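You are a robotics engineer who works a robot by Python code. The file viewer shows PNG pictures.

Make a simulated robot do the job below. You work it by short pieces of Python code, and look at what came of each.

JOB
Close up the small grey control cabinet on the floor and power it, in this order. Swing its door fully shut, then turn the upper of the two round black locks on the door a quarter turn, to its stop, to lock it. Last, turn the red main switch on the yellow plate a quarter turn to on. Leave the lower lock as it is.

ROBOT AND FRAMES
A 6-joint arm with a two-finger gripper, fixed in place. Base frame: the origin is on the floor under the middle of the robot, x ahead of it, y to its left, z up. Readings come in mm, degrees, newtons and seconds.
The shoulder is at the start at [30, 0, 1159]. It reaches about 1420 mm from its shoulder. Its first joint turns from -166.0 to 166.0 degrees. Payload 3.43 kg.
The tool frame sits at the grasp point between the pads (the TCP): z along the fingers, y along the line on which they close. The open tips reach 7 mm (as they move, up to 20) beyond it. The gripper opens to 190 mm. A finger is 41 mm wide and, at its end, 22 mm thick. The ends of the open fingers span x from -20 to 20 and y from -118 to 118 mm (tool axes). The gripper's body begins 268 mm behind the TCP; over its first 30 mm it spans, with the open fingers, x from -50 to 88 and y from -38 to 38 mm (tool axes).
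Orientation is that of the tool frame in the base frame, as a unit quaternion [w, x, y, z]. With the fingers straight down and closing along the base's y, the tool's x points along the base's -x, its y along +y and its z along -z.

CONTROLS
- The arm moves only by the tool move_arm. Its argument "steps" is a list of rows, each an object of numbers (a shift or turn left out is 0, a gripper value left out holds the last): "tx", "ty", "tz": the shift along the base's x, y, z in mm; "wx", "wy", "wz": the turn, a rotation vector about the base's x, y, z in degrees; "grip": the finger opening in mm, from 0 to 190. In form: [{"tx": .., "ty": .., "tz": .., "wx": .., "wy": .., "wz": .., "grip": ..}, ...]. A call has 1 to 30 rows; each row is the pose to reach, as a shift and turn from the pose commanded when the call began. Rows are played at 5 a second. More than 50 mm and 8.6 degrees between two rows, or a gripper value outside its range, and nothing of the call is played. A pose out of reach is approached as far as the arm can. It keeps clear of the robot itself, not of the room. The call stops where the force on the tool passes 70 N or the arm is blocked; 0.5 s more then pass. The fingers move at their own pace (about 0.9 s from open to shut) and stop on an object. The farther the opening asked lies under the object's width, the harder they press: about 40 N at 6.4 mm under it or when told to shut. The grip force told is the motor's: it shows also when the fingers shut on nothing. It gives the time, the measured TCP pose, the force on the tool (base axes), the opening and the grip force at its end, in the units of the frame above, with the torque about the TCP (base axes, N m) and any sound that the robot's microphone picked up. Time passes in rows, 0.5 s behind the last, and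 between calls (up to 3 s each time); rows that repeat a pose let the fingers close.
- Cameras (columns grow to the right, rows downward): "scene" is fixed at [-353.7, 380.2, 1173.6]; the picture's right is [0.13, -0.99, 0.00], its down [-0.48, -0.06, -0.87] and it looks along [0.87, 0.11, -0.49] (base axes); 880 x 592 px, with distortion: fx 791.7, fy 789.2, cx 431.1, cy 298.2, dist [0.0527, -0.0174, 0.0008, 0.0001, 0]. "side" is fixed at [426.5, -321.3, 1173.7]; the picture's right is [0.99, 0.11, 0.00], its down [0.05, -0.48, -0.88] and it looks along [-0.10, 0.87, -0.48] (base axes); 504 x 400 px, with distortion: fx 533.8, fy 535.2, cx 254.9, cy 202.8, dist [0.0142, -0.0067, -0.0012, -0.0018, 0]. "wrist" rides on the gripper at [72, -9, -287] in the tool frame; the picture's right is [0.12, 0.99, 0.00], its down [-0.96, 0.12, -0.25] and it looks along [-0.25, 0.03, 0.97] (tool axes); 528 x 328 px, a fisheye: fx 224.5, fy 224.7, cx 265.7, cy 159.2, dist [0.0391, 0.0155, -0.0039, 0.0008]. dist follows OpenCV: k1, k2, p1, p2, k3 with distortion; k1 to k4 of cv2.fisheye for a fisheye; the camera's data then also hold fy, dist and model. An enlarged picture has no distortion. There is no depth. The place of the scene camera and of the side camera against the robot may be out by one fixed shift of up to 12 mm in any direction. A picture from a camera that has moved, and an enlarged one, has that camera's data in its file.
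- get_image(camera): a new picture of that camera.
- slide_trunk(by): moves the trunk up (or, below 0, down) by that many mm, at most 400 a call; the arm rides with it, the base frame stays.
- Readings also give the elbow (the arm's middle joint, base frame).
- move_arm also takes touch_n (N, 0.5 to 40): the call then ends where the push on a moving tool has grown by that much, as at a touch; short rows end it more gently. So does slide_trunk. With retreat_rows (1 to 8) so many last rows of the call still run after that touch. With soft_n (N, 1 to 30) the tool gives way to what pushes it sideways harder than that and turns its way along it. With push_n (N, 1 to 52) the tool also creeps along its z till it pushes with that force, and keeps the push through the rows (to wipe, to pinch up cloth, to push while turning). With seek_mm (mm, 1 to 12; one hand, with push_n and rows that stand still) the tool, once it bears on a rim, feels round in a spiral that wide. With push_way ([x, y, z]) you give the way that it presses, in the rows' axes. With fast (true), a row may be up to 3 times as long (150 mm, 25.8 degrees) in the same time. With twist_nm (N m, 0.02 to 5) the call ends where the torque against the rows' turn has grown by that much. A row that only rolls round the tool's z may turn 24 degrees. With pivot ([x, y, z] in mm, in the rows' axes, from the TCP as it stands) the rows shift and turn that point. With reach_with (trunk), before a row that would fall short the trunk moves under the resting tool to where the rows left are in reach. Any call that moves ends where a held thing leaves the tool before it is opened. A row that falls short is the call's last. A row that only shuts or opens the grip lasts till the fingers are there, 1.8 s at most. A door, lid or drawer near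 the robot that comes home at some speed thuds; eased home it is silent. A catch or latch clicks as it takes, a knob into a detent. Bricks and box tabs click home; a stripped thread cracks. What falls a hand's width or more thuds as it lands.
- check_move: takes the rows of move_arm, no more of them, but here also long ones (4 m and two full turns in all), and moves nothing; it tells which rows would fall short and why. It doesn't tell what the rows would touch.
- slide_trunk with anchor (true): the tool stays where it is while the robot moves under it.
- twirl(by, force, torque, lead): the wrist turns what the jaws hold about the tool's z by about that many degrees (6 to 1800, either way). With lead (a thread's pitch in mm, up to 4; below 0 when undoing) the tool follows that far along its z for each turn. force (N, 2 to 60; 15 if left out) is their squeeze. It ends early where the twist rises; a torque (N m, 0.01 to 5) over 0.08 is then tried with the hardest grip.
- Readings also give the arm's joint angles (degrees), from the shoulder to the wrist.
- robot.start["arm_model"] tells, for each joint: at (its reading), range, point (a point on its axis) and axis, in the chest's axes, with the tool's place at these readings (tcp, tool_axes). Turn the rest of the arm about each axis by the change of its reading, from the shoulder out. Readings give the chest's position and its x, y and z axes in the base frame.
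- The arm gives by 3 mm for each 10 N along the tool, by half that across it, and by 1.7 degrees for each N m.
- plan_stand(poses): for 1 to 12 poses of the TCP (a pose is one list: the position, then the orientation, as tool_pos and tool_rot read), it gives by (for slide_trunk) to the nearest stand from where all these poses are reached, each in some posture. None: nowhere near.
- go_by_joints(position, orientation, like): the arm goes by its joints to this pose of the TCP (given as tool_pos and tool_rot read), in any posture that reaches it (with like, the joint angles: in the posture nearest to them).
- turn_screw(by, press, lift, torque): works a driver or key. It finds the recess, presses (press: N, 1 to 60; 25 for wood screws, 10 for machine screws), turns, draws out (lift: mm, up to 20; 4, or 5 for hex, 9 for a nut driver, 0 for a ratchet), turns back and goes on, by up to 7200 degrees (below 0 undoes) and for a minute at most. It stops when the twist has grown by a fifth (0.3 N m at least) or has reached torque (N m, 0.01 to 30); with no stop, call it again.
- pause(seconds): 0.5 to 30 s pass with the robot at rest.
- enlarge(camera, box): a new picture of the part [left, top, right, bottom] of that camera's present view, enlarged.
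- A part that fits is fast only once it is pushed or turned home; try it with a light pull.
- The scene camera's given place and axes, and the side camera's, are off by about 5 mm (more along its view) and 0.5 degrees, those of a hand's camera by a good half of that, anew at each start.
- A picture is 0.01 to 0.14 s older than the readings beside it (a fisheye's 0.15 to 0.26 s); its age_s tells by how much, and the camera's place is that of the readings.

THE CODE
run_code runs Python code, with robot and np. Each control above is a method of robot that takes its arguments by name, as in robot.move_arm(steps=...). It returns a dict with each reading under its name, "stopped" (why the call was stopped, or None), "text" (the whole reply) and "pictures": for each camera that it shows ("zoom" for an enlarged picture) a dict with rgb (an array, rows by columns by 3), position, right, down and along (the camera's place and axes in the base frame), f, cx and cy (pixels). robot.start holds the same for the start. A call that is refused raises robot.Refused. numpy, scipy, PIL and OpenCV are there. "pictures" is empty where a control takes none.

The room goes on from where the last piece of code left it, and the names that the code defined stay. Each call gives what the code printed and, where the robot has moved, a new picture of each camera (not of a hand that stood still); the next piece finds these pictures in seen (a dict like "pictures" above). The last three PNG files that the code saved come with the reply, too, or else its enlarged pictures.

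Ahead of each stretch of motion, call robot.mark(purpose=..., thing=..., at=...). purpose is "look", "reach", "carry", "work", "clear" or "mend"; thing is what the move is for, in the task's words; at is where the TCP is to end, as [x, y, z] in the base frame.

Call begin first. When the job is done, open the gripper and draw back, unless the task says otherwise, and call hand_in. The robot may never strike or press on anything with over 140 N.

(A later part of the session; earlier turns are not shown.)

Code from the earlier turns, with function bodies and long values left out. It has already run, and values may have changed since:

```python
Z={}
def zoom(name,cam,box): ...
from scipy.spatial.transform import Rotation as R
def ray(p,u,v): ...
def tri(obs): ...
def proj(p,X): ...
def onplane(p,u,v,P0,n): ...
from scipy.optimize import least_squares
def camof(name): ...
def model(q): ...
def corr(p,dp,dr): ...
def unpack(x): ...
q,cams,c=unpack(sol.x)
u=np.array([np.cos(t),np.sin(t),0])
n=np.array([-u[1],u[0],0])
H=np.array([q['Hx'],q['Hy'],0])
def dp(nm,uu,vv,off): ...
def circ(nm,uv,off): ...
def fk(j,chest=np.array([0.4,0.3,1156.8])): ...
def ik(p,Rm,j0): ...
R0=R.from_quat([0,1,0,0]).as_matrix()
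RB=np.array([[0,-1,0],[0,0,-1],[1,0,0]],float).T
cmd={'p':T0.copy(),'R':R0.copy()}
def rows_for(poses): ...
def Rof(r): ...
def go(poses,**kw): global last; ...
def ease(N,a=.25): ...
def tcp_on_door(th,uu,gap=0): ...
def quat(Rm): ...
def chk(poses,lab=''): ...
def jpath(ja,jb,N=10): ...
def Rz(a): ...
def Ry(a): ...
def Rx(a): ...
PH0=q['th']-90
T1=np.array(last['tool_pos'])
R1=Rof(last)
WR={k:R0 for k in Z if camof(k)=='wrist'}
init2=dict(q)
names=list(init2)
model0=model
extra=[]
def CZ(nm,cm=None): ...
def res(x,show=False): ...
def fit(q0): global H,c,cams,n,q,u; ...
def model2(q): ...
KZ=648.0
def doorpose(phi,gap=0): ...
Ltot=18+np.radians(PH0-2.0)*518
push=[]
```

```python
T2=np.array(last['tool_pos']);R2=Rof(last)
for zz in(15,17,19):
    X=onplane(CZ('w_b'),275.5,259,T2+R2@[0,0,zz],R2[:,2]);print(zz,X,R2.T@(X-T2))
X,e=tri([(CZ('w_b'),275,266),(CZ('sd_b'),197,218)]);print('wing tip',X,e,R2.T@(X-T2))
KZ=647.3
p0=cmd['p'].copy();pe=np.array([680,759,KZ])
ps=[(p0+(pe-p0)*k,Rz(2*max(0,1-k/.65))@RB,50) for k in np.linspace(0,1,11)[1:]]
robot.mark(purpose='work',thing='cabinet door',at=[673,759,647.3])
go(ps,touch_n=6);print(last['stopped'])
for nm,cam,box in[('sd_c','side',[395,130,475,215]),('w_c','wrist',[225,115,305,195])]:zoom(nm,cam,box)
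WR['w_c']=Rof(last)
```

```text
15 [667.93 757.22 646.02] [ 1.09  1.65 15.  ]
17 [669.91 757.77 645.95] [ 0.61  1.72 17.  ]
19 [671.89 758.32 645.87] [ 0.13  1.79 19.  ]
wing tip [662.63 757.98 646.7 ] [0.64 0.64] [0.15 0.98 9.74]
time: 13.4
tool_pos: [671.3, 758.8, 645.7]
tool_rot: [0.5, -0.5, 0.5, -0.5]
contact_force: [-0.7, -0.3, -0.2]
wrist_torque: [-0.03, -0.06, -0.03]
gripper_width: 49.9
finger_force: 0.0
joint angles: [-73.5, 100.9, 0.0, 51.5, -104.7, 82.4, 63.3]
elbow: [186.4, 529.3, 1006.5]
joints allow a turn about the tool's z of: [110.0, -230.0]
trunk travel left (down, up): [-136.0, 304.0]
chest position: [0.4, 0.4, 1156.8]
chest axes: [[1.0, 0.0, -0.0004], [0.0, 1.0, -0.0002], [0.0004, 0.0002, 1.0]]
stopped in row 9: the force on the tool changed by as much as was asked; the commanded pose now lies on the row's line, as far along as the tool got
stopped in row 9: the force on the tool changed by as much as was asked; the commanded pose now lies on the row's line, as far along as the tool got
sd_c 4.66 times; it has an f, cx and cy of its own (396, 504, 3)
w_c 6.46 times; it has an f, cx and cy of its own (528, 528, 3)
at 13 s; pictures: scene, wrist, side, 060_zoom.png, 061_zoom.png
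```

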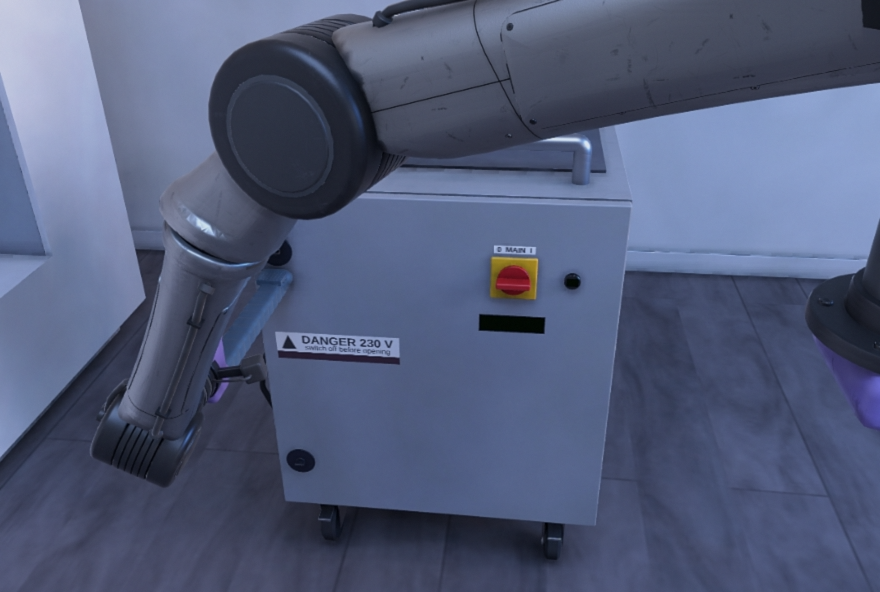

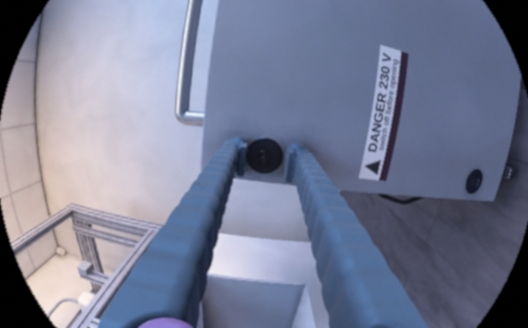

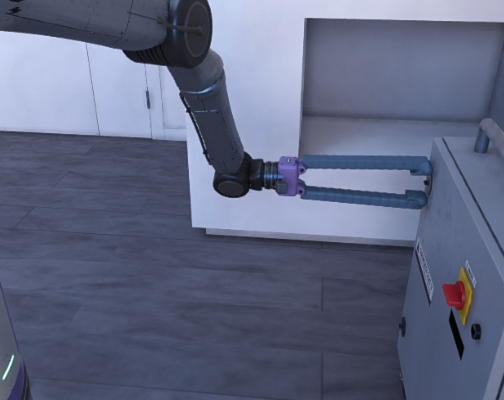

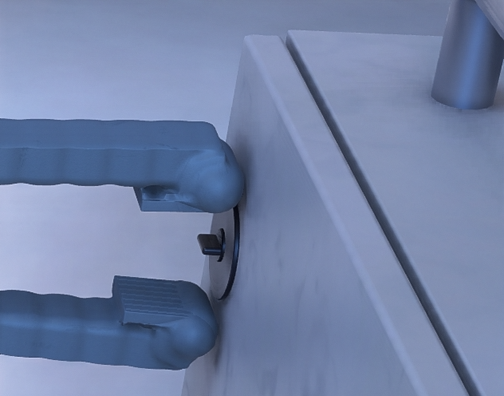

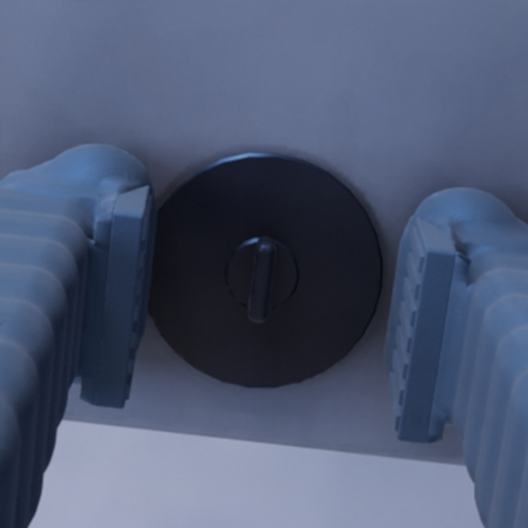

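```python
T3=np.array(last['tool_pos']);R3_=Rof(last)
zoom('sc_h2','scene',[560,160,680,250])
zoom('sc_seam','scene',[350,160,470,240])
zoom('sd_seam','side',[425,128,504,250])
for zz in(15,17,19):
    X=onplane(CZ('w_c'),263,272,T3+R3_@[0,0,zz],R3_[:,2]);print(zz,X,R3_.T@(X-T3))
X,e=tri([(CZ('w_c'),261.5,280),(CZ('sd_c'),200,244)]);print('wing tip',X,e,R3_.T@(X-T3))
for uv in[(245,36),(279,36),(413,396),(461,396)]:print('door',onplane(CZ('sd_c'),*uv,[0,0,q['zt']],[0,0,1]))
for uv in[(287,30),(483,396)]:print('cab',onplane(CZ('sd_c'),*uv,[0,0,q['Cz']],[0,0,1]))
```

```text
sc_h2 6.51 times; it has an f, cx and cy of its own (587, 880, 3)
sc_seam 7.33 times; it has an f, cx and cy of its own (587, 880, 3)
sd_seam 3.25 times; it has an f, cx and cy of its own (396, 504, 3)
15 [686.3  758.88 647.04] [-0.08 -1.34 15.  ]
17 [688.3  759.35 646.99] [-0.55 -1.29 17.  ]
19 [690.3  759.82 646.93] [-1.02 -1.23 19.  ]
wing tip [677.76 758.68 647.54] [0.2 0.2] [ 0.12 -1.84  6.46]
door [690.35 795.86 738.48]
door [706.16 797.82 738.48]
door [687.67 457.1  738.48]
door [704.32 459.1  738.48]
cab [710.29 801.86 740.08]
cab [710.88 457.09 740.08]
at 13 s; pictures: 063_zoom.png, 064_zoom.png, 065_zoom.png
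```

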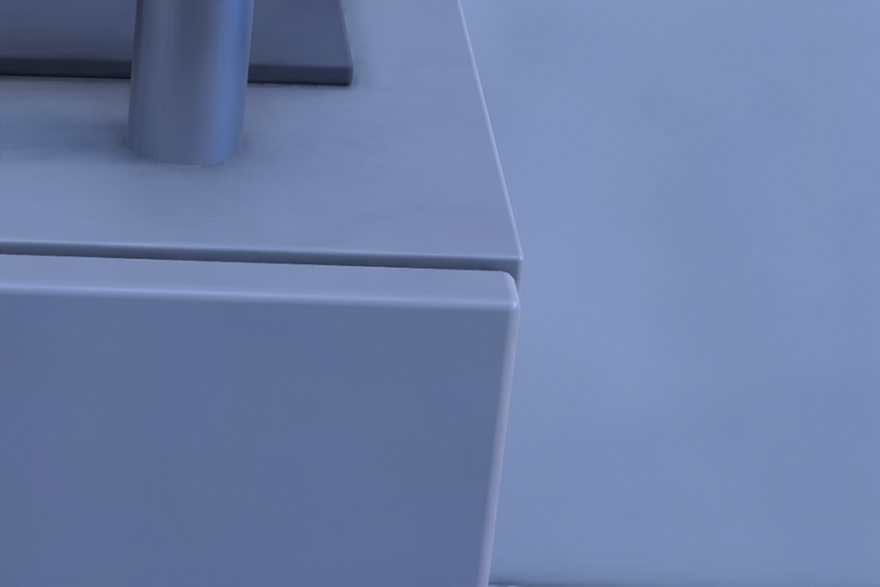

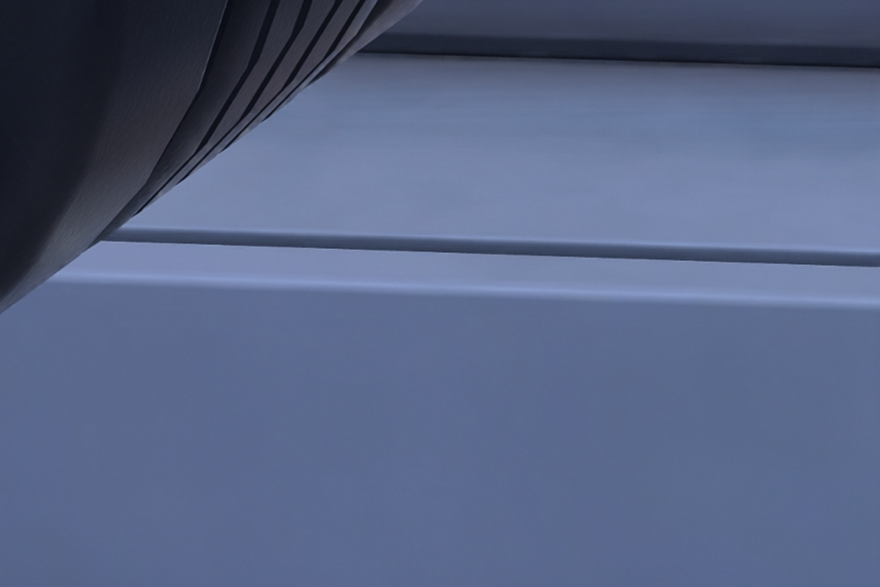

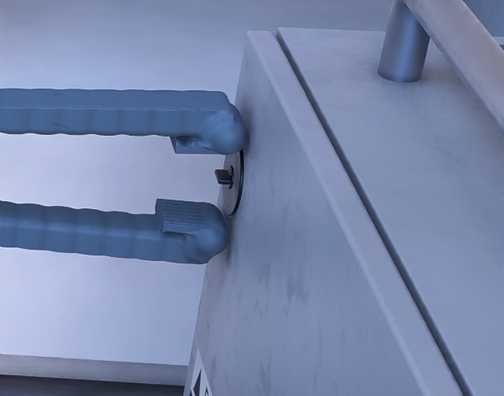

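```python
cmd['p']=np.array([671.3,758.7,646.6]);cmd['R']=RB
robot.mark(purpose='reach',thing='upper lock',at=[667.2,759.1,647.2])
go([(np.array([668.5,759.0,647.1]),RB,50),(np.array([667.2,759.1,647.3]),RB,46),(np.array([667.2,759.1,647.3]),RB,16)])
for nm,cam,box in[('sd_d','side',[400,155,455,210]),('w_d','wrist',[235,125,295,185])]:zoom(nm,cam,box)
WR['w_d']=Rof(last)
```

```text
time: 14.4
tool_pos: [666.8, 756.7, 647.2]
tool_rot: [0.499, -0.501, 0.501, -0.499]
contact_force: [0.5, -0.5, -0.2]
wrist_torque: [-0.02, 0.0, -0.02]
gripper_width: 15.9
finger_force: 0.1
joint angles: [-73.7, 100.5, 0.0, 52.2, -104.6, 82.6, 63.6]
elbow: [185.0, 529.9, 1011.1]
joints allow a turn about the tool's z of: [110.0, -230.0]
trunk travel left (down, up): [-136.0, 304.0]
chest position: [0.4, 0.3, 1156.8]
chest axes: [[1.0, 0.0, -0.0004], [0.0, 1.0, -0.0002], [0.0004, 0.0002, 1.0]]
sd_d 7.21 times; it has an f, cx and cy of its own (396, 504, 3)
w_d 8.69 times; it has an f, cx and cy of its own (528, 528, 3)
at 14 s; pictures: scene, wrist, side, 067_zoom.png, 068_zoom.png
```

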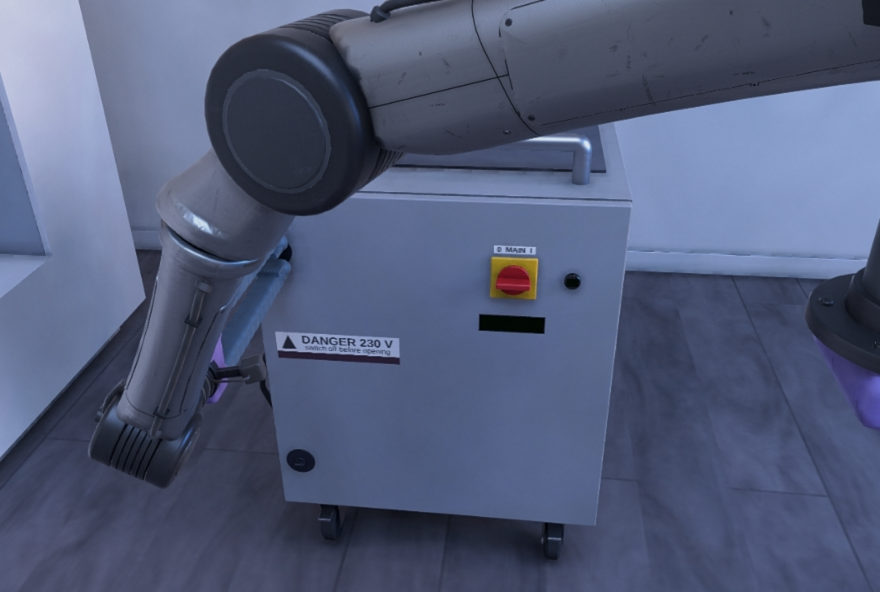

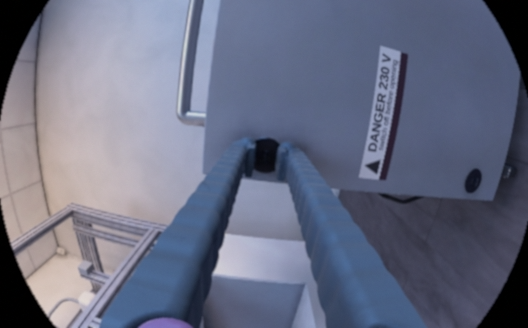

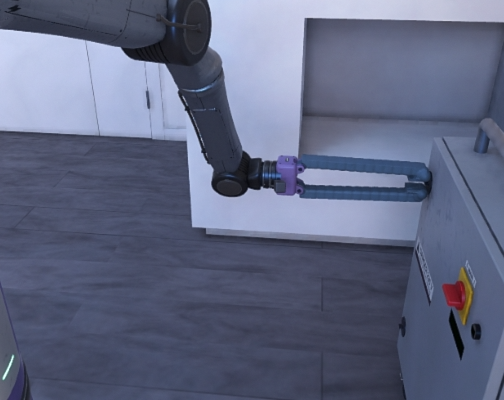

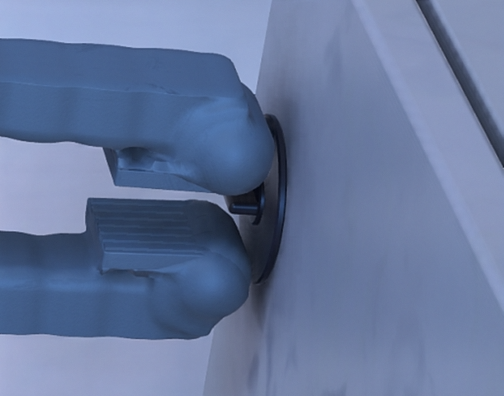

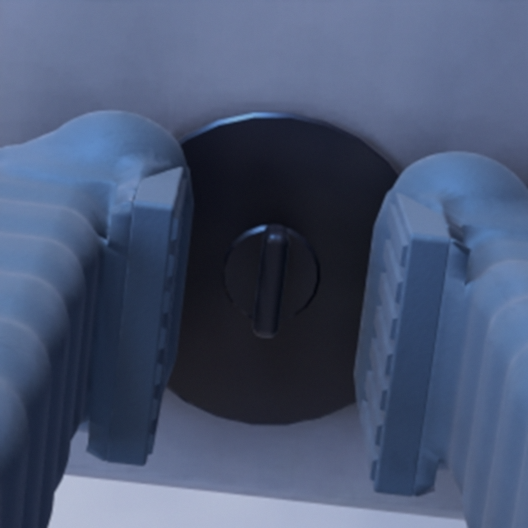

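```python
T4=np.array(last['tool_pos']);R4=Rof(last)
X=onplane(CZ('w_d'),272,270,[687.5,0,0],[1,0,0]);print(X,R4.T@(X-T4),Z['w_d']['age_s'])
r=robot.get_image(camera='wrist');print(r['text'])
zoom('w_d2','wrist',[235,125,295,185]);WR['w_d2']=R4
for uv in[(272,150),(249,278)]:print(onplane(CZ('sd_d'),*uv,[0,T4[1]-10,0],[0,1,0]))
for uv in[(229,203),(258,207)]:print(onplane(CZ('sd_d'),*uv,[0,751,0],[0,1,0]))
for uv in[(279,185),(287,185)]:print(onplane(CZ('sd_d'),*uv,[0,735,0],[0,1,0]))
```

```text
[687.5  758.05 647.79] [-1.35 -0.68 20.7 ] 0.2
taken
w_d2 8.69 times; it has an f, cx and cy of its own (528, 528, 3)
[685.9  746.7  670.06]
[685.91 746.7  626.83]
[677.16 751.   649.68]
[685.86 751.   648.85]
[686.86 735.   664.18]
[689.16 735.   664.32]
at 14 s; pictures: 071_zoom.png
```

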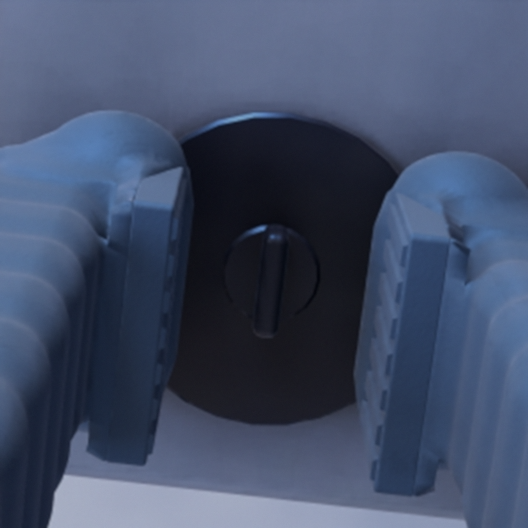

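```python
robot.mark(purpose='reach',thing='upper lock',at=[667.6,758.6,647.4])
pL=np.array([667.9,759.8,647.7])
go([(pL,RB,12),(pL,RB,0)])
for nm,cam,box in[('sd_e','side',[400,155,455,210]),('w_e','wrist',[235,125,295,185])]:zoom(nm,cam,box)
WR['w_e']=Rof(last)
```

```text
time: 15.1
tool_pos: [667.1, 757.2, 647.6]
tool_rot: [0.499, -0.501, 0.501, -0.499]
contact_force: [0.0, -1.9, -0.2]
wrist_torque: [0.0, -0.03, 0.09]
gripper_width: 3.1
finger_force: 36.8
joint angles: [-73.7, 100.5, 0.0, 52.0, -104.5, 82.5, 63.4]
elbow: [185.0, 529.9, 1011.1]
joints allow a turn about the tool's z of: [110.0, -230.0]
trunk travel left (down, up): [-136.0, 304.0]
chest position: [0.4, 0.3, 1156.8]
chest axes: [[1.0, 0.0, -0.0004], [0.0, 1.0, -0.0001], [0.0004, 0.0001, 1.0]]
sd_e 7.21 times; it has an f, cx and cy of its own (396, 504, 3)
w_e 8.69 times; it has an f, cx and cy of its own (528, 528, 3)
at 15 s; pictures: scene, wrist, side, 073_zoom.png, 074_zoom.png
```

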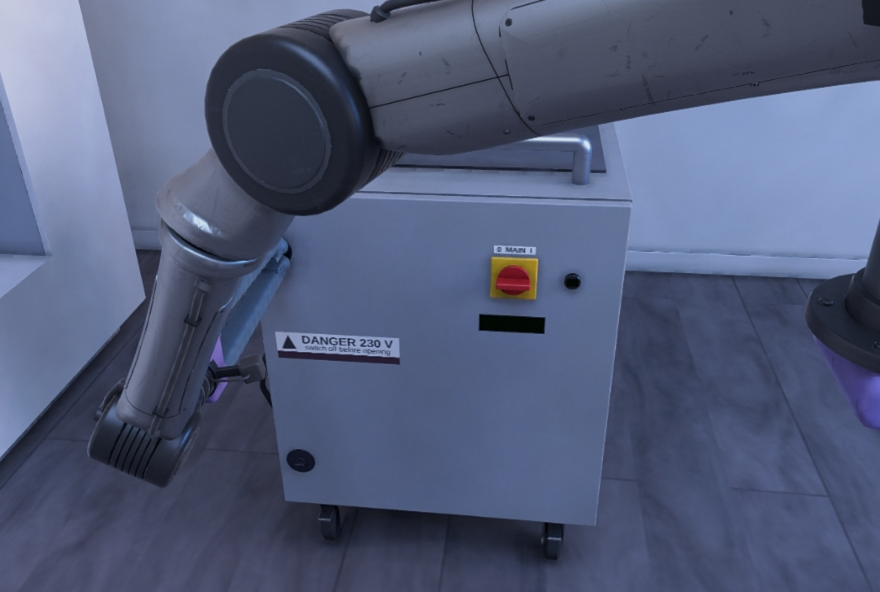

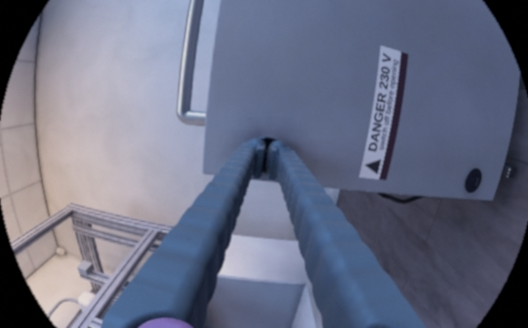

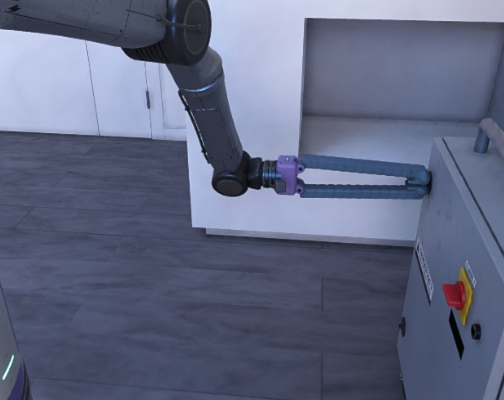

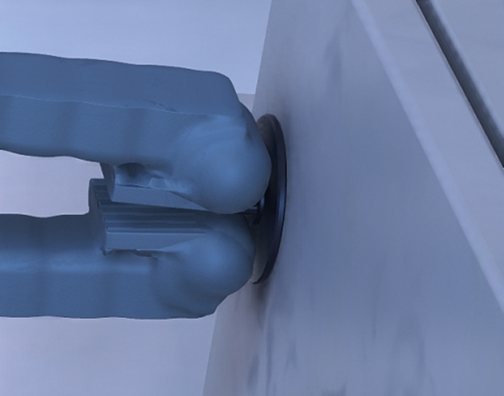

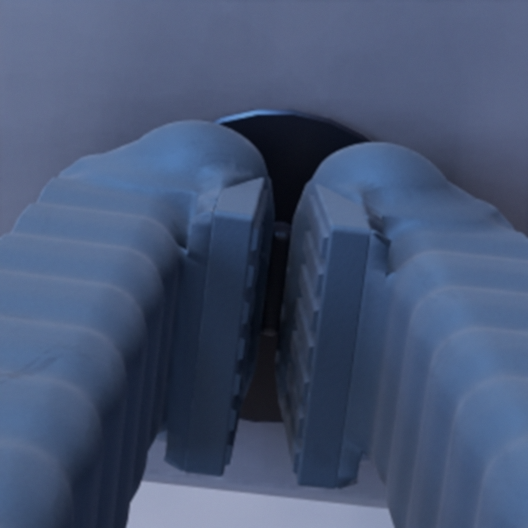

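```python
robot.mark(purpose='work',thing='upper lock',at=[667.6,758.6,647.4])
angs=92*ease(26,.3)
go([(pL,Rx(a)@RB,0) for a in angs],twist_nm=0.25)
def roll(r): return np.degrees(R.from_matrix(Rof(r)@RB.T).as_rotvec())
print(roll(last))
for nm,cam,box in[('sd_f2','side',[400,155,455,210]),('w_f','wrist',[235,125,295,185])]:zoom(nm,cam,box)
WR['w_f']=Rof(last)
```

```text
time: 20.7
tool_pos: [666.3, 758.2, 647.9]
tool_rot: [0.706, 0.005, 0.708, 0.0]
contact_force: [-1.3, -1.5, 2.0]
wrist_torque: [-0.18, 0.0, 0.09]
gripper_width: 2.9
finger_force: 36.2
joint angles: [-73.8, 100.5, 0.0, 51.8, -104.0, 82.5, 153.6]
elbow: [183.9, 529.7, 1011.3]
joints allow a turn about the tool's z of: [10.0, -320.0]
trunk travel left (down, up): [-136.0, 304.0]
chest position: [0.3, 0.2, 1156.8]
chest axes: [[1.0, 0.0, -0.0003], [0.0, 1.0, 0.0], [0.0003, 0.0, 1.0]]
stopped in row 26: the torque grew by the amount asked; the commanded pose is now the measured one
[90.4  -0.19 -0.45]
sd_f2 7.21 times; it has an f, cx and cy of its own (396, 504, 3)
w_f 8.69 times; it has an f, cx and cy of its own (528, 528, 3)
at 21 s; pictures: scene, wrist, side, 077_zoom.png, 078_zoom.png
```

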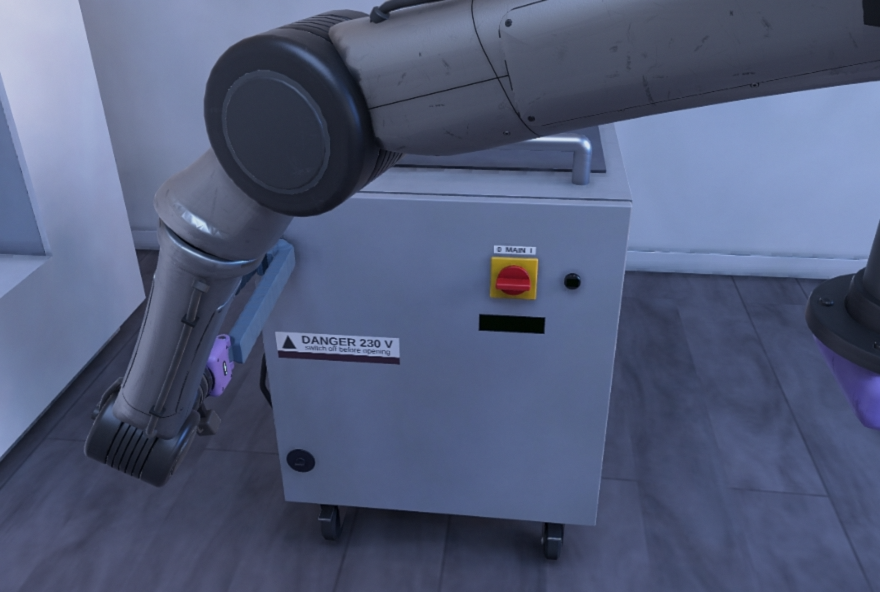

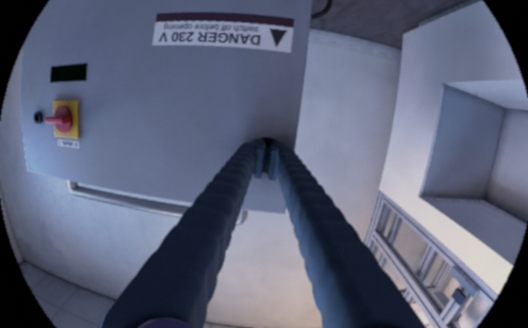

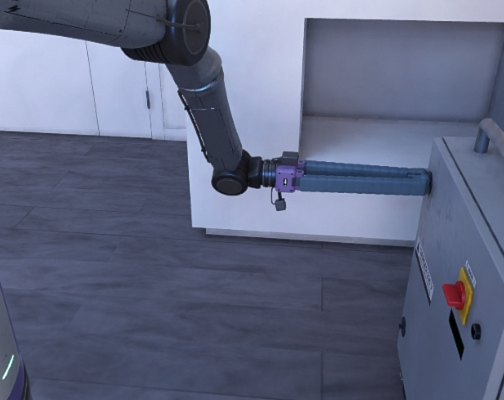

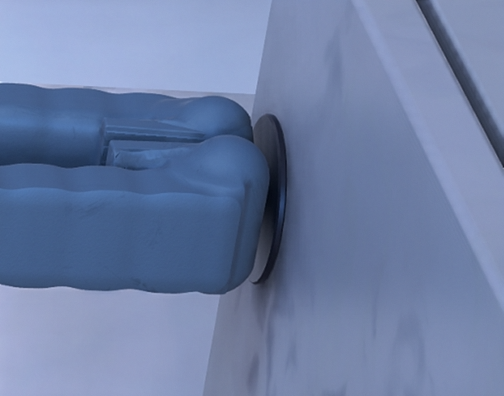

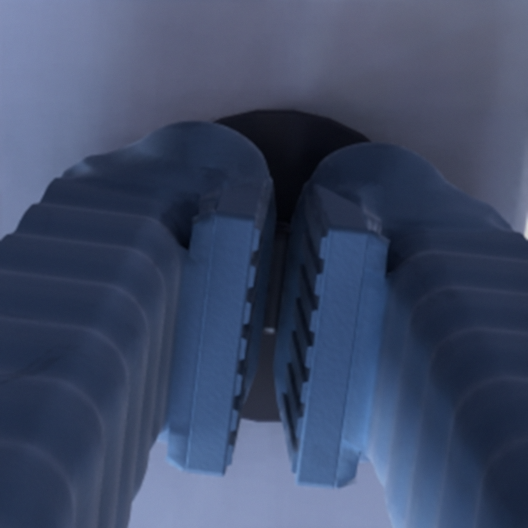

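```python
T5=np.array(last['tool_pos']);R5=Rof(last)
zoom('sc_sw2','scene',[465,238,565,338]);zoom('sd_sw2','side',[425,255,500,330]);zoom('w_sw2','wrist',[25,60,115,160]);WR['w_sw2']=R5
```

```text
sc_sw2 5.85 times; it has an f, cx and cy of its own (587, 880, 3)
sd_sw2 5.29 times; it has an f, cx and cy of its own (396, 504, 3)
w_sw2 2.35 times; it has an f, cx and cy of its own (528, 528, 3)
at 21 s; pictures: 080_zoom.png, 081_zoom.png, 082_zoom.png
```

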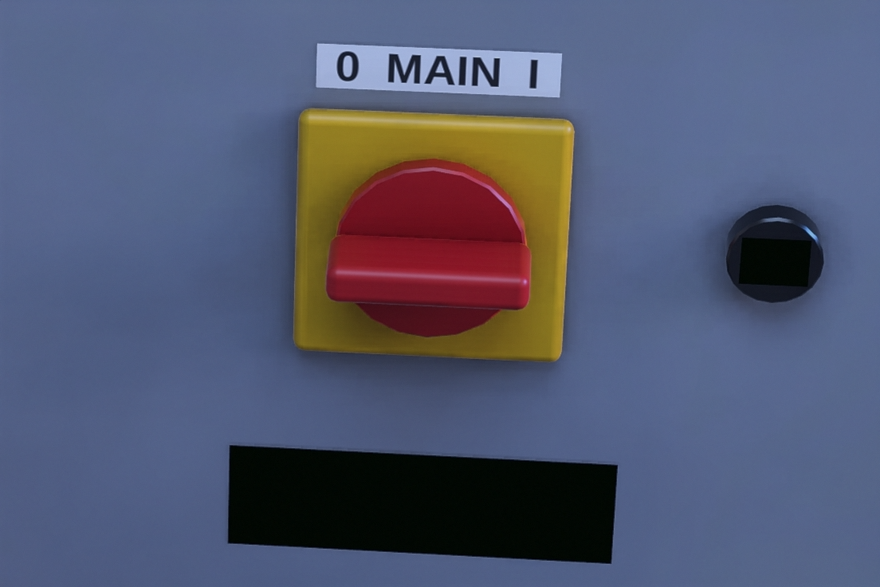

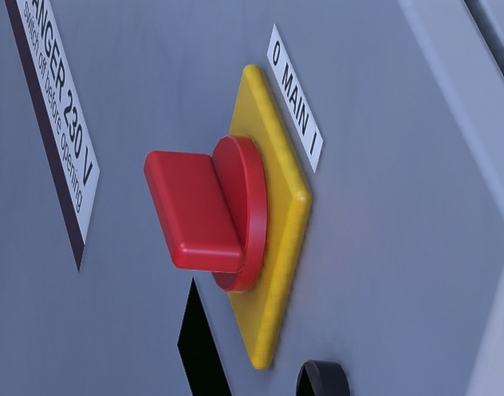

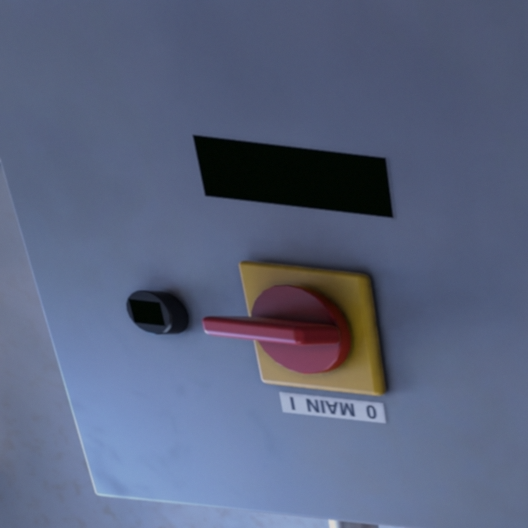

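```python
A,B,W=CZ('sc_sw2'),CZ('sd_sw2'),CZ('w_sw2')
for k,o in dict(labtl=[(A,317,43),(B,275,24),(W,386,424)],labtr=[(A,562,53),(B,324,141),(W,282,412)],labbr=[(A,559,97),(B,314,173),(W,279,392)],
 barl=[(A,333,273),(B,150,155),(W,301,341)],barr=[(A,523,282),(B,180,248),(W,207,332)],rootl=[(A,337,235),(B,210,154)],rootr=[(A,523,242),(B,243,252)]).items():
    print(k,*tri(o))
print('face centre',onplane(A,428,290,[656.5,0,0],[1,0,0]),'disc centre',onplane(A,430,252,[676.5,0,0],[1,0,0]))
cmd['p']=T5.copy();cmd['R']=R5
SW=np.array([653,399.5,619.5])
def way(k):
    # out from the lock, across, and in toward the switch
    P0=T5;P1=T5+[-85,0,0];P3=SW+[-32,0,0];P2=P3+[-50,0,0]
    return (1-k)**3*P0+3*k*(1-k)**2*P1+3*k*k*(1-k)*P2+k**3*P3
ps=[(way(k),Rx(90-270*(3*k*k-2*k**3))@RB,34) for k in np.linspace(0,1,19)[1:]]
ps+=[(SW,Rx(a)@RB,34) for a in(-180,-160,-140,-120,-100,-85)]
chk(ps)
print([r['wx'] for r in rows_for(ps)])
```

```text
labtl [689.92 429.55 671.11] [0.15 0.37 0.48]
labtr [689.89 369.22 671.01] [0.11 0.12 0.12]
labbr [689.71 369.58 659.01] [0.11 0.09 0.11]
barl [659.62 422.99 622.59] [0.34 0.42 0.36]
barr [659.1  376.17 623.07] [0.04 0.16 0.17]
rootl [677.22 422.79 624.4 ] [0.18 0.18]
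rootr [677.64 376.23 623.8 ] [0.62 0.62]
face centre [656.5  399.2  621.02] disc centre [676.5  399.41 621.01]
 would fall short: row 12, 13, 14, 15, 16, 17, 18, 19, 20, 21, 22, 23, 24 (row 12: joint 6 at its end (1 is at the shoulder); short by 15.0 mm and 178.0 degrees; another posture of the arm reaches the last pose; with reach_with the robot looks for a place from which the rows are in reach)
[-2.813, -9.664, -20.405, -34.479, -51.331, -70.405, -91.145, -112.997, -135.404, -157.812, -179.663, 159.594, 140.52, 123.668, 109.594, 98.854, 92.002, 89.594, 89.594, 109.594, 129.594, 149.594, 169.594, -175.404]
at 21 s; pictures: scene, wrist, side
```

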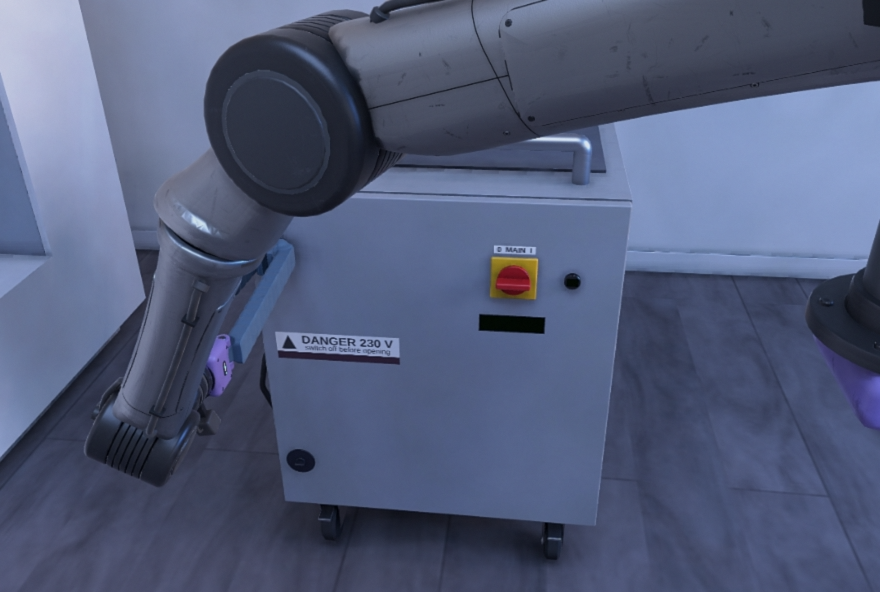

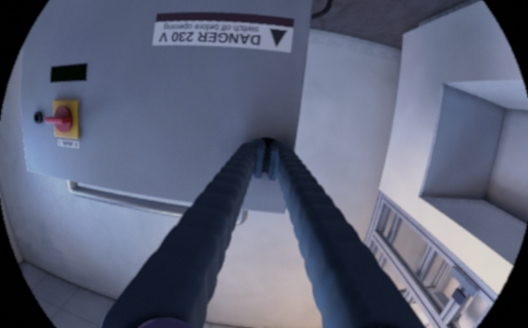

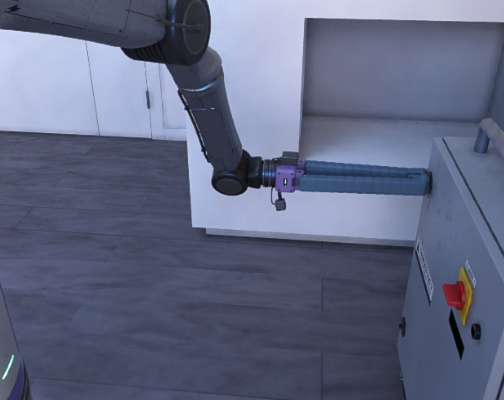

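```python
def rows_for(poses):
    rows=[];prev=np.zeros(3)
    for p,Rm,g in poses:
        d=np.array(p,float)-cmd['p'];w=np.degrees(R.from_matrix(Rm@cmd['R'].T).as_rotvec())
        if np.linalg.norm(w)>1:
            w2=w-360*w/np.linalg.norm(w)
            if np.linalg.norm(w2-prev)<np.linalg.norm(w-prev):w=w2
        prev=w
        r=dict(tx=d[0],ty=d[1],tz=d[2],wx=w[0],wy=w[1],wz=w[2])
        if g is not None:r['grip']=g
        rows.append({k:round(float(v),3) for k,v in r.items()})
    return rows
chk(ps)
pC=T5+[-28,0,0]
robot.mark(purpose='clear',thing='upper lock',at=[float(x) for x in pC])
go([(T5,R5,20),(T5+[-5,0,0],R5,32),(T5+[-16,0,0],R5,32),(T5+[-25,0,0],R5,32),(pC,R5,32)])
for nm,cam,box in[('sd_g','side',[400,130,465,210]),('w_g','wrist',[235,130,295,190])]:zoom(nm,cam,box)
WR['w_g']=Rof(last)
```

```text
every row is in reach
time: 22.3
tool_pos: [637.3, 758.1, 649.9]
tool_rot: [0.706, 0.005, 0.709, 0.003]
contact_force: [-0.5, 0.0, -0.3]
wrist_torque: [-0.02, 0.03, -0.02]
gripper_width: 31.8
finger_force: 0.1
joint angles: [-75.7, 99.6, 0.0, 54.2, -102.6, 83.6, 155.3]
elbow: [165.3, 540.1, 1020.8]
joints allow a turn about the tool's z of: [10.0, -320.0]
trunk travel left (down, up): [-136.0, 304.0]
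chest position: [0.3, 0.4, 1156.8]
chest axes: [[1.0, 0.0, -0.0003], [0.0, 1.0, -0.0002], [0.0003, 0.0002, 1.0]]
sd_g 4.96 times; it has an f, cx and cy of its own (396, 504, 3)
w_g 8.70 times; it has an f, cx and cy of its own (528, 528, 3)
at 22 s; pictures: scene, wrist, side, 087_zoom.png, 088_zoom.png
```

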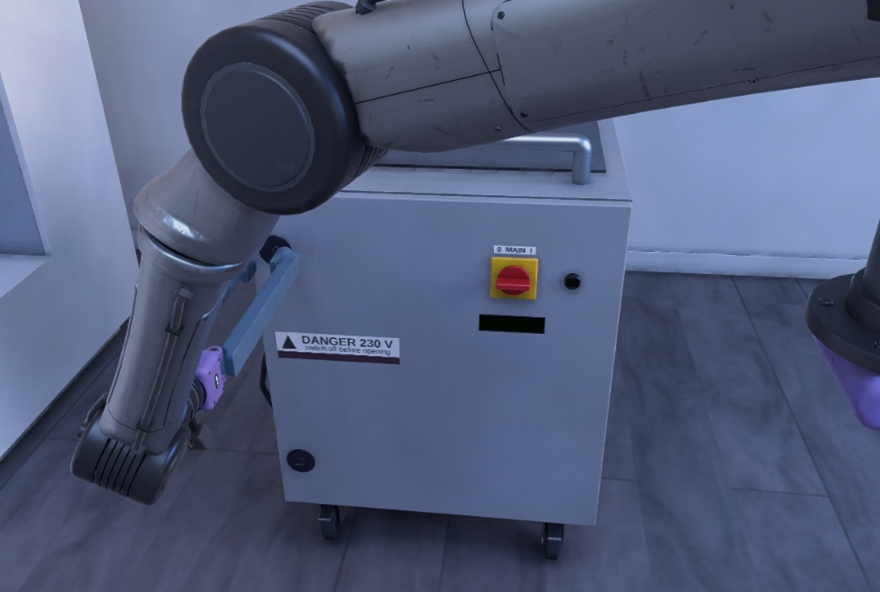

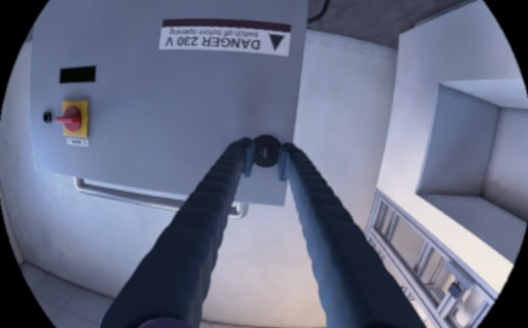

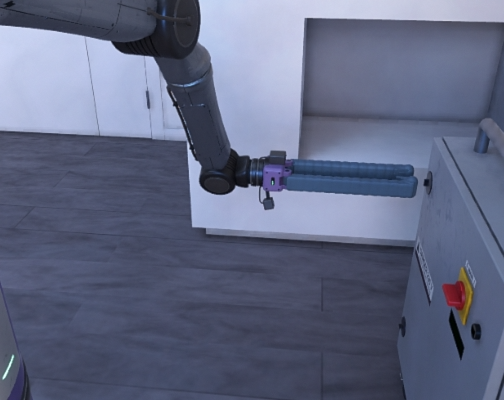

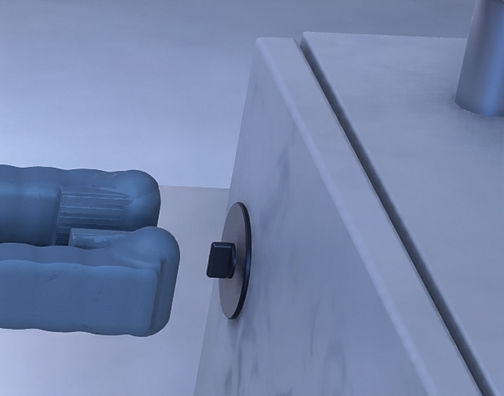

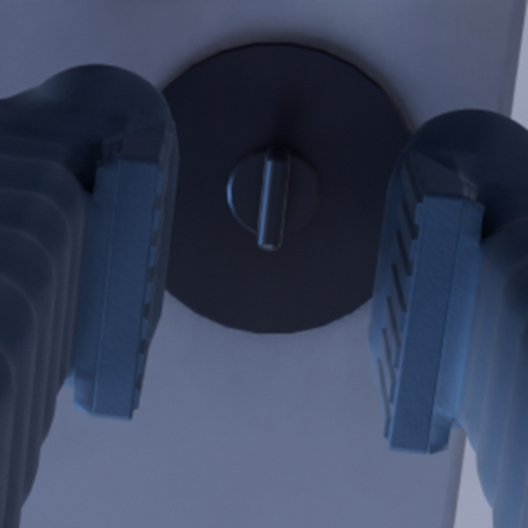

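```python
a_,b_=[onplane(CZ('w_g'),*uv,[678,0,0],[1,0,0]) for uv in[(278,155),(268,246)]];print('wing off vertical',np.degrees(np.arctan2((b_-a_)[1],(b_-a_)[2])))
SW=np.array([654.3,399.5,620.2]);pre=np.array([622,399.5,620.2])
k1=np.r_[ease(22,.3),np.ones(5)];k2=np.r_[np.zeros(19),ease(8,.4)]
ps=[]
for a,b in zip(k1,k2):
    p=pC+(pre-pC)*a+(SW-pre)*b;p[0]-=8*np.sin(np.pi*a)
    ps.append((p,Rx(90-270*a)@RB,32))
for p,Rm,g in ps[16:]:print(p)
if 'every row' in chk(ps):
    robot.mark(purpose='reach',thing='red main switch',at=[float(x) for x in SW])
    go(ps,fast=True)
    for nm,cam,box in[('sd_h','side',[420,255,495,335]),('w_h','wrist',[225,115,305,195])]:zoom(nm,cam,box)
    WR['w_h']=Rof(last)
```

```text
wing off vertical 0.04365225483067488
[620.99 443.54 623.6 ]
[621.33 427.69 622.38]
[621.61 415.36 621.42]
[622.88 406.55 620.74]
[626.15 401.26 620.34]
[631.44 399.5  620.2 ]
[638.15 399.5  620.2 ]
[644.86 399.5  620.2 ]
[650.11 399.5  620.2 ]
[653.25 399.5  620.2 ]
[654.3 399.5 620.2]
 every row is in reach
time: 27.9
tool_pos: [654.8, 400.6, 620.8]
tool_rot: [0.498, 0.502, 0.498, 0.502]
contact_force: [-0.1, 0.1, 0.1]
wrist_torque: [0.01, -0.01, -0.04]
gripper_width: 31.8
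finger_force: 0.0
joint angles: [-62.3, 97.4, 0.0, 103.0, -116.1, 99.4, -71.3]
elbow: [288.9, 494.4, 1041.9]
joints allow a turn about the tool's z of: [240.0, -100.0]
trunk travel left (down, up): [-136.0, 304.0]
chest position: [0.6, 0.2, 1156.8]
chest axes: [[1.0, 0.0, -0.0006], [0.0, 1.0, -0.0001], [0.0006, 0.0001, 1.0]]
sd_h 4.96 times; it has an f, cx and cy of its own (396, 504, 3)
w_h 6.46 times; it has an f, cx and cy of its own (528, 528, 3)
at 28 s; pictures: scene, wrist, side, 092_zoom.png, 093_zoom.png
```

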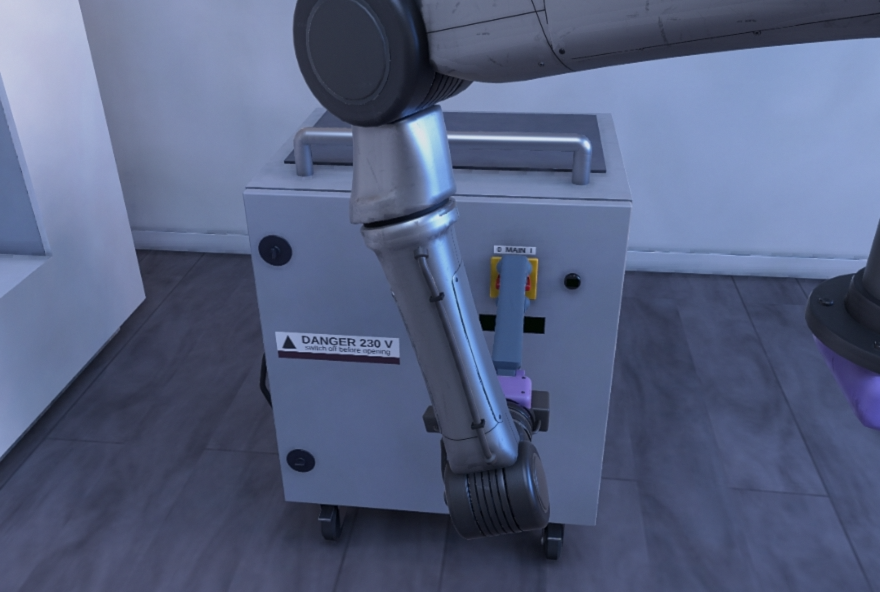

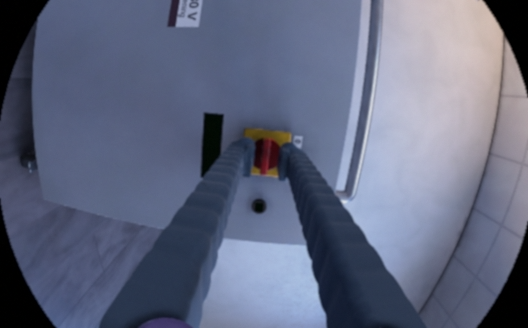

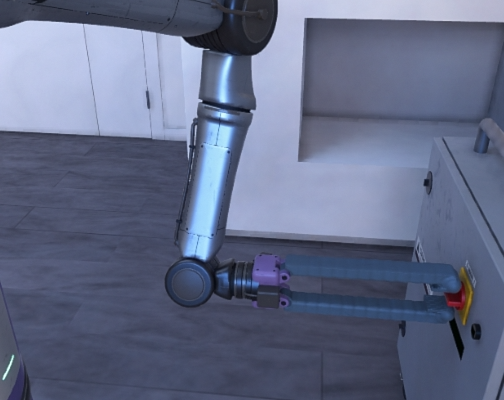

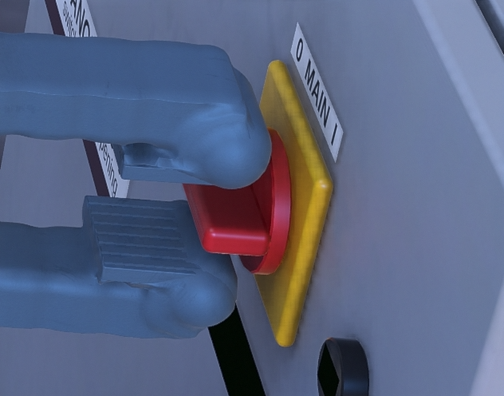

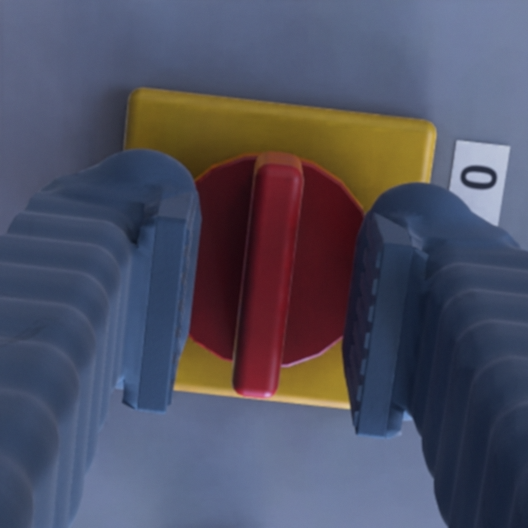

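```python
X=onplane(CZ('w_h'),267.5,281,[657.5,0,0],[1,0,0]);print(X)
pS=SW.copy()
robot.mark(purpose='work',thing='red main switch',at=[float(x) for x in pS])
go([(pS,Rx(-180)@RB,0)]+[(pS,Rx(-180+a)@RB,0) for a in 91.5*ease(20,.3)],twist_nm=0.8)
print(roll(last))
for nm,cam,box in[('sc_i','scene',[465,235,605,345]),('w_i','wrist',[225,115,305,195])]:zoom(nm,cam,box)
WR['w_i']=Rof(last)
```

```text
[657.5  401.59 620.01]
time: 32.8
tool_pos: [655.3, 400.2, 618.5]
tool_rot: [-0.005, 0.707, -0.001, 0.707]
contact_force: [-0.7, -1.1, -2.3]
wrist_torque: [-0.64, 0.32, -0.07]
gripper_width: 9.5
finger_force: 39.8
joint angles: [-62.3, 97.5, 0.0, 103.1, -116.4, 99.5, 19.0]
elbow: [290.2, 495.8, 1038.4]
joints allow a turn about the tool's z of: [150.0, -190.0]
trunk travel left (down, up): [-136.0, 304.0]
chest position: [0.9, 0.5, 1156.8]
chest axes: [[1.0, 0.0, -0.0009], [0.0, 1.0, -0.0004], [0.0009, 0.0004, 1.0]]
heard: click
[-89.51  -0.25   0.25]
sc_i 5.32 times; it has an f, cx and cy of its own (587, 880, 3)
w_i 6.46 times; it has an f, cx and cy of its own (528, 528, 3)
at 33 s; pictures: scene, wrist, side, 096_zoom.png, 097_zoom.png
```

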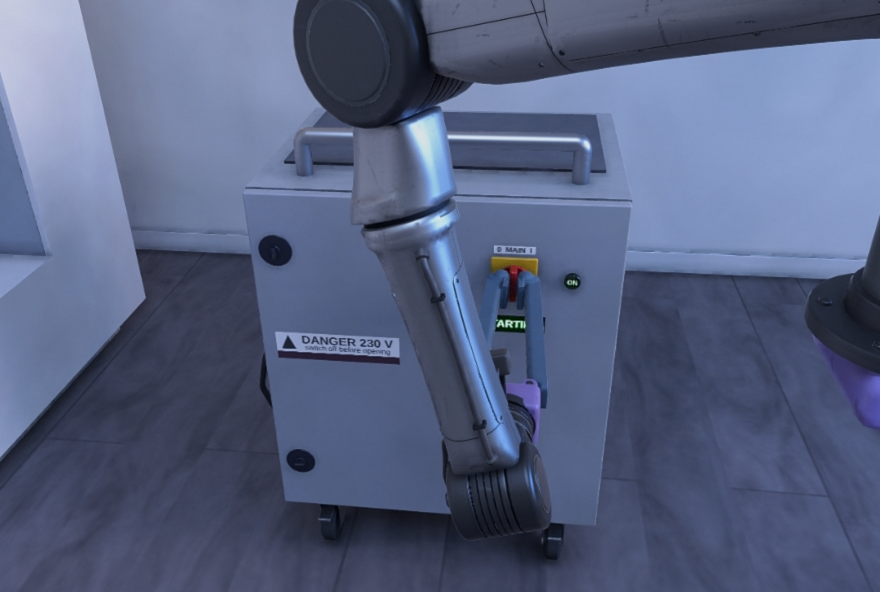

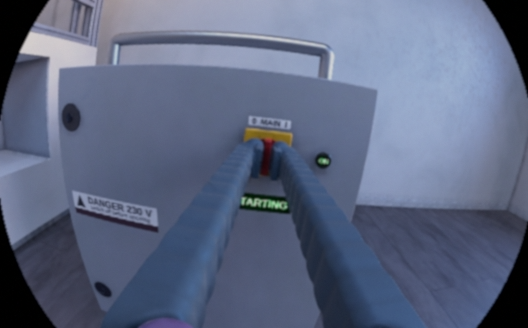

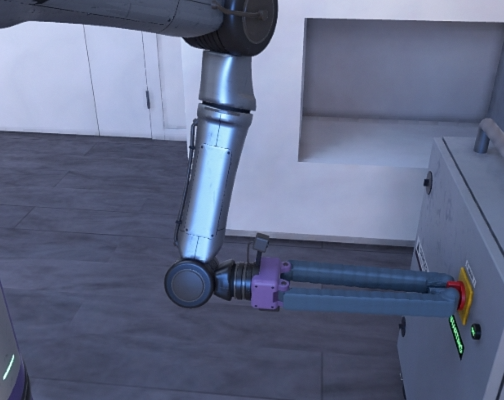

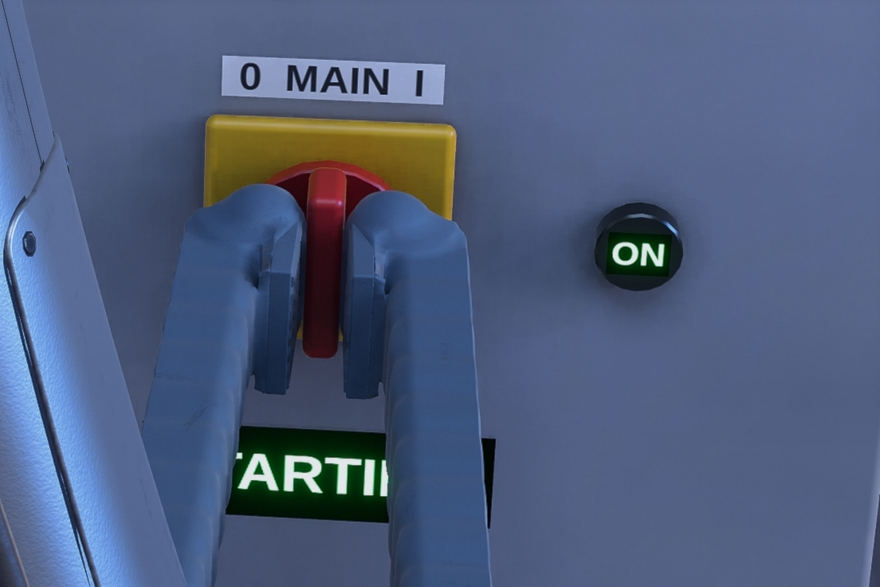

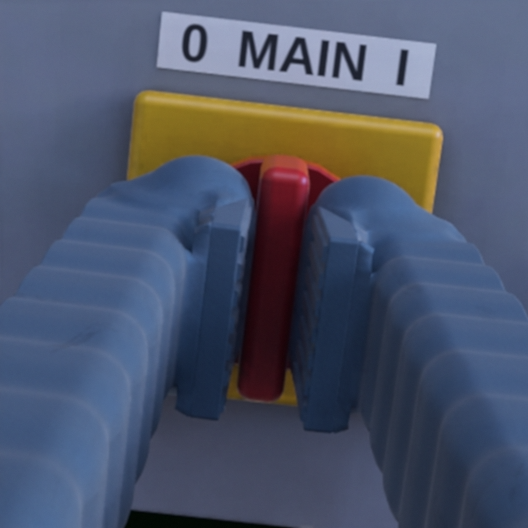

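```python
RE=Rx(-90)@RB;pE=pS+[-110,0,0]
ps=[(pS,RE,30)]+[(pS+(pE-pS)*k,RE,min(80,45+12*i)) for i,k in enumerate(ease(8,.35))]
if 'every row' in chk(ps):
    robot.mark(purpose='clear',thing='red main switch',at=[float(x) for x in pE])
    go(ps)
    zoom('sc_j','scene',[465,235,605,345]);zoom('sc_k','scene',[230,175,330,280]);zoom('sc_l','scene',[260,435,360,545])
```

```text
every row is in reach
time: 34.8
tool_pos: [542.6, 399.6, 621.2]
tool_rot: [-0.004, 0.708, 0.0, 0.707]
contact_force: [-0.5, -0.5, 0.0]
wrist_torque: [0.0, -0.02, 0.03]
gripper_width: 80.2
finger_force: 0.0
joint angles: [-76.1, 98.7, 0.0, 107.3, -102.8, 96.1, 25.6]
elbow: [163.9, 540.8, 1028.1]
joints allow a turn about the tool's z of: [140.0, -190.0]
trunk travel left (down, up): [-136.0, 304.0]
chest position: [-0.0, 0.3, 1156.8]
chest axes: [[1.0, 0.0, -0.0001], [0.0, 1.0, -0.0002], [0.0001, 0.0002, 1.0]]
sc_j 5.32 times; it has an f, cx and cy of its own (587, 880, 3)
sc_k 5.58 times; it has an f, cx and cy of its own (587, 880, 3)
sc_l 5.36 times; it has an f, cx and cy of its own (587, 880, 3)
at 35 s; pictures: scene, wrist, side, 101_zoom.png, 102_zoom.png, 103_zoom.png
```

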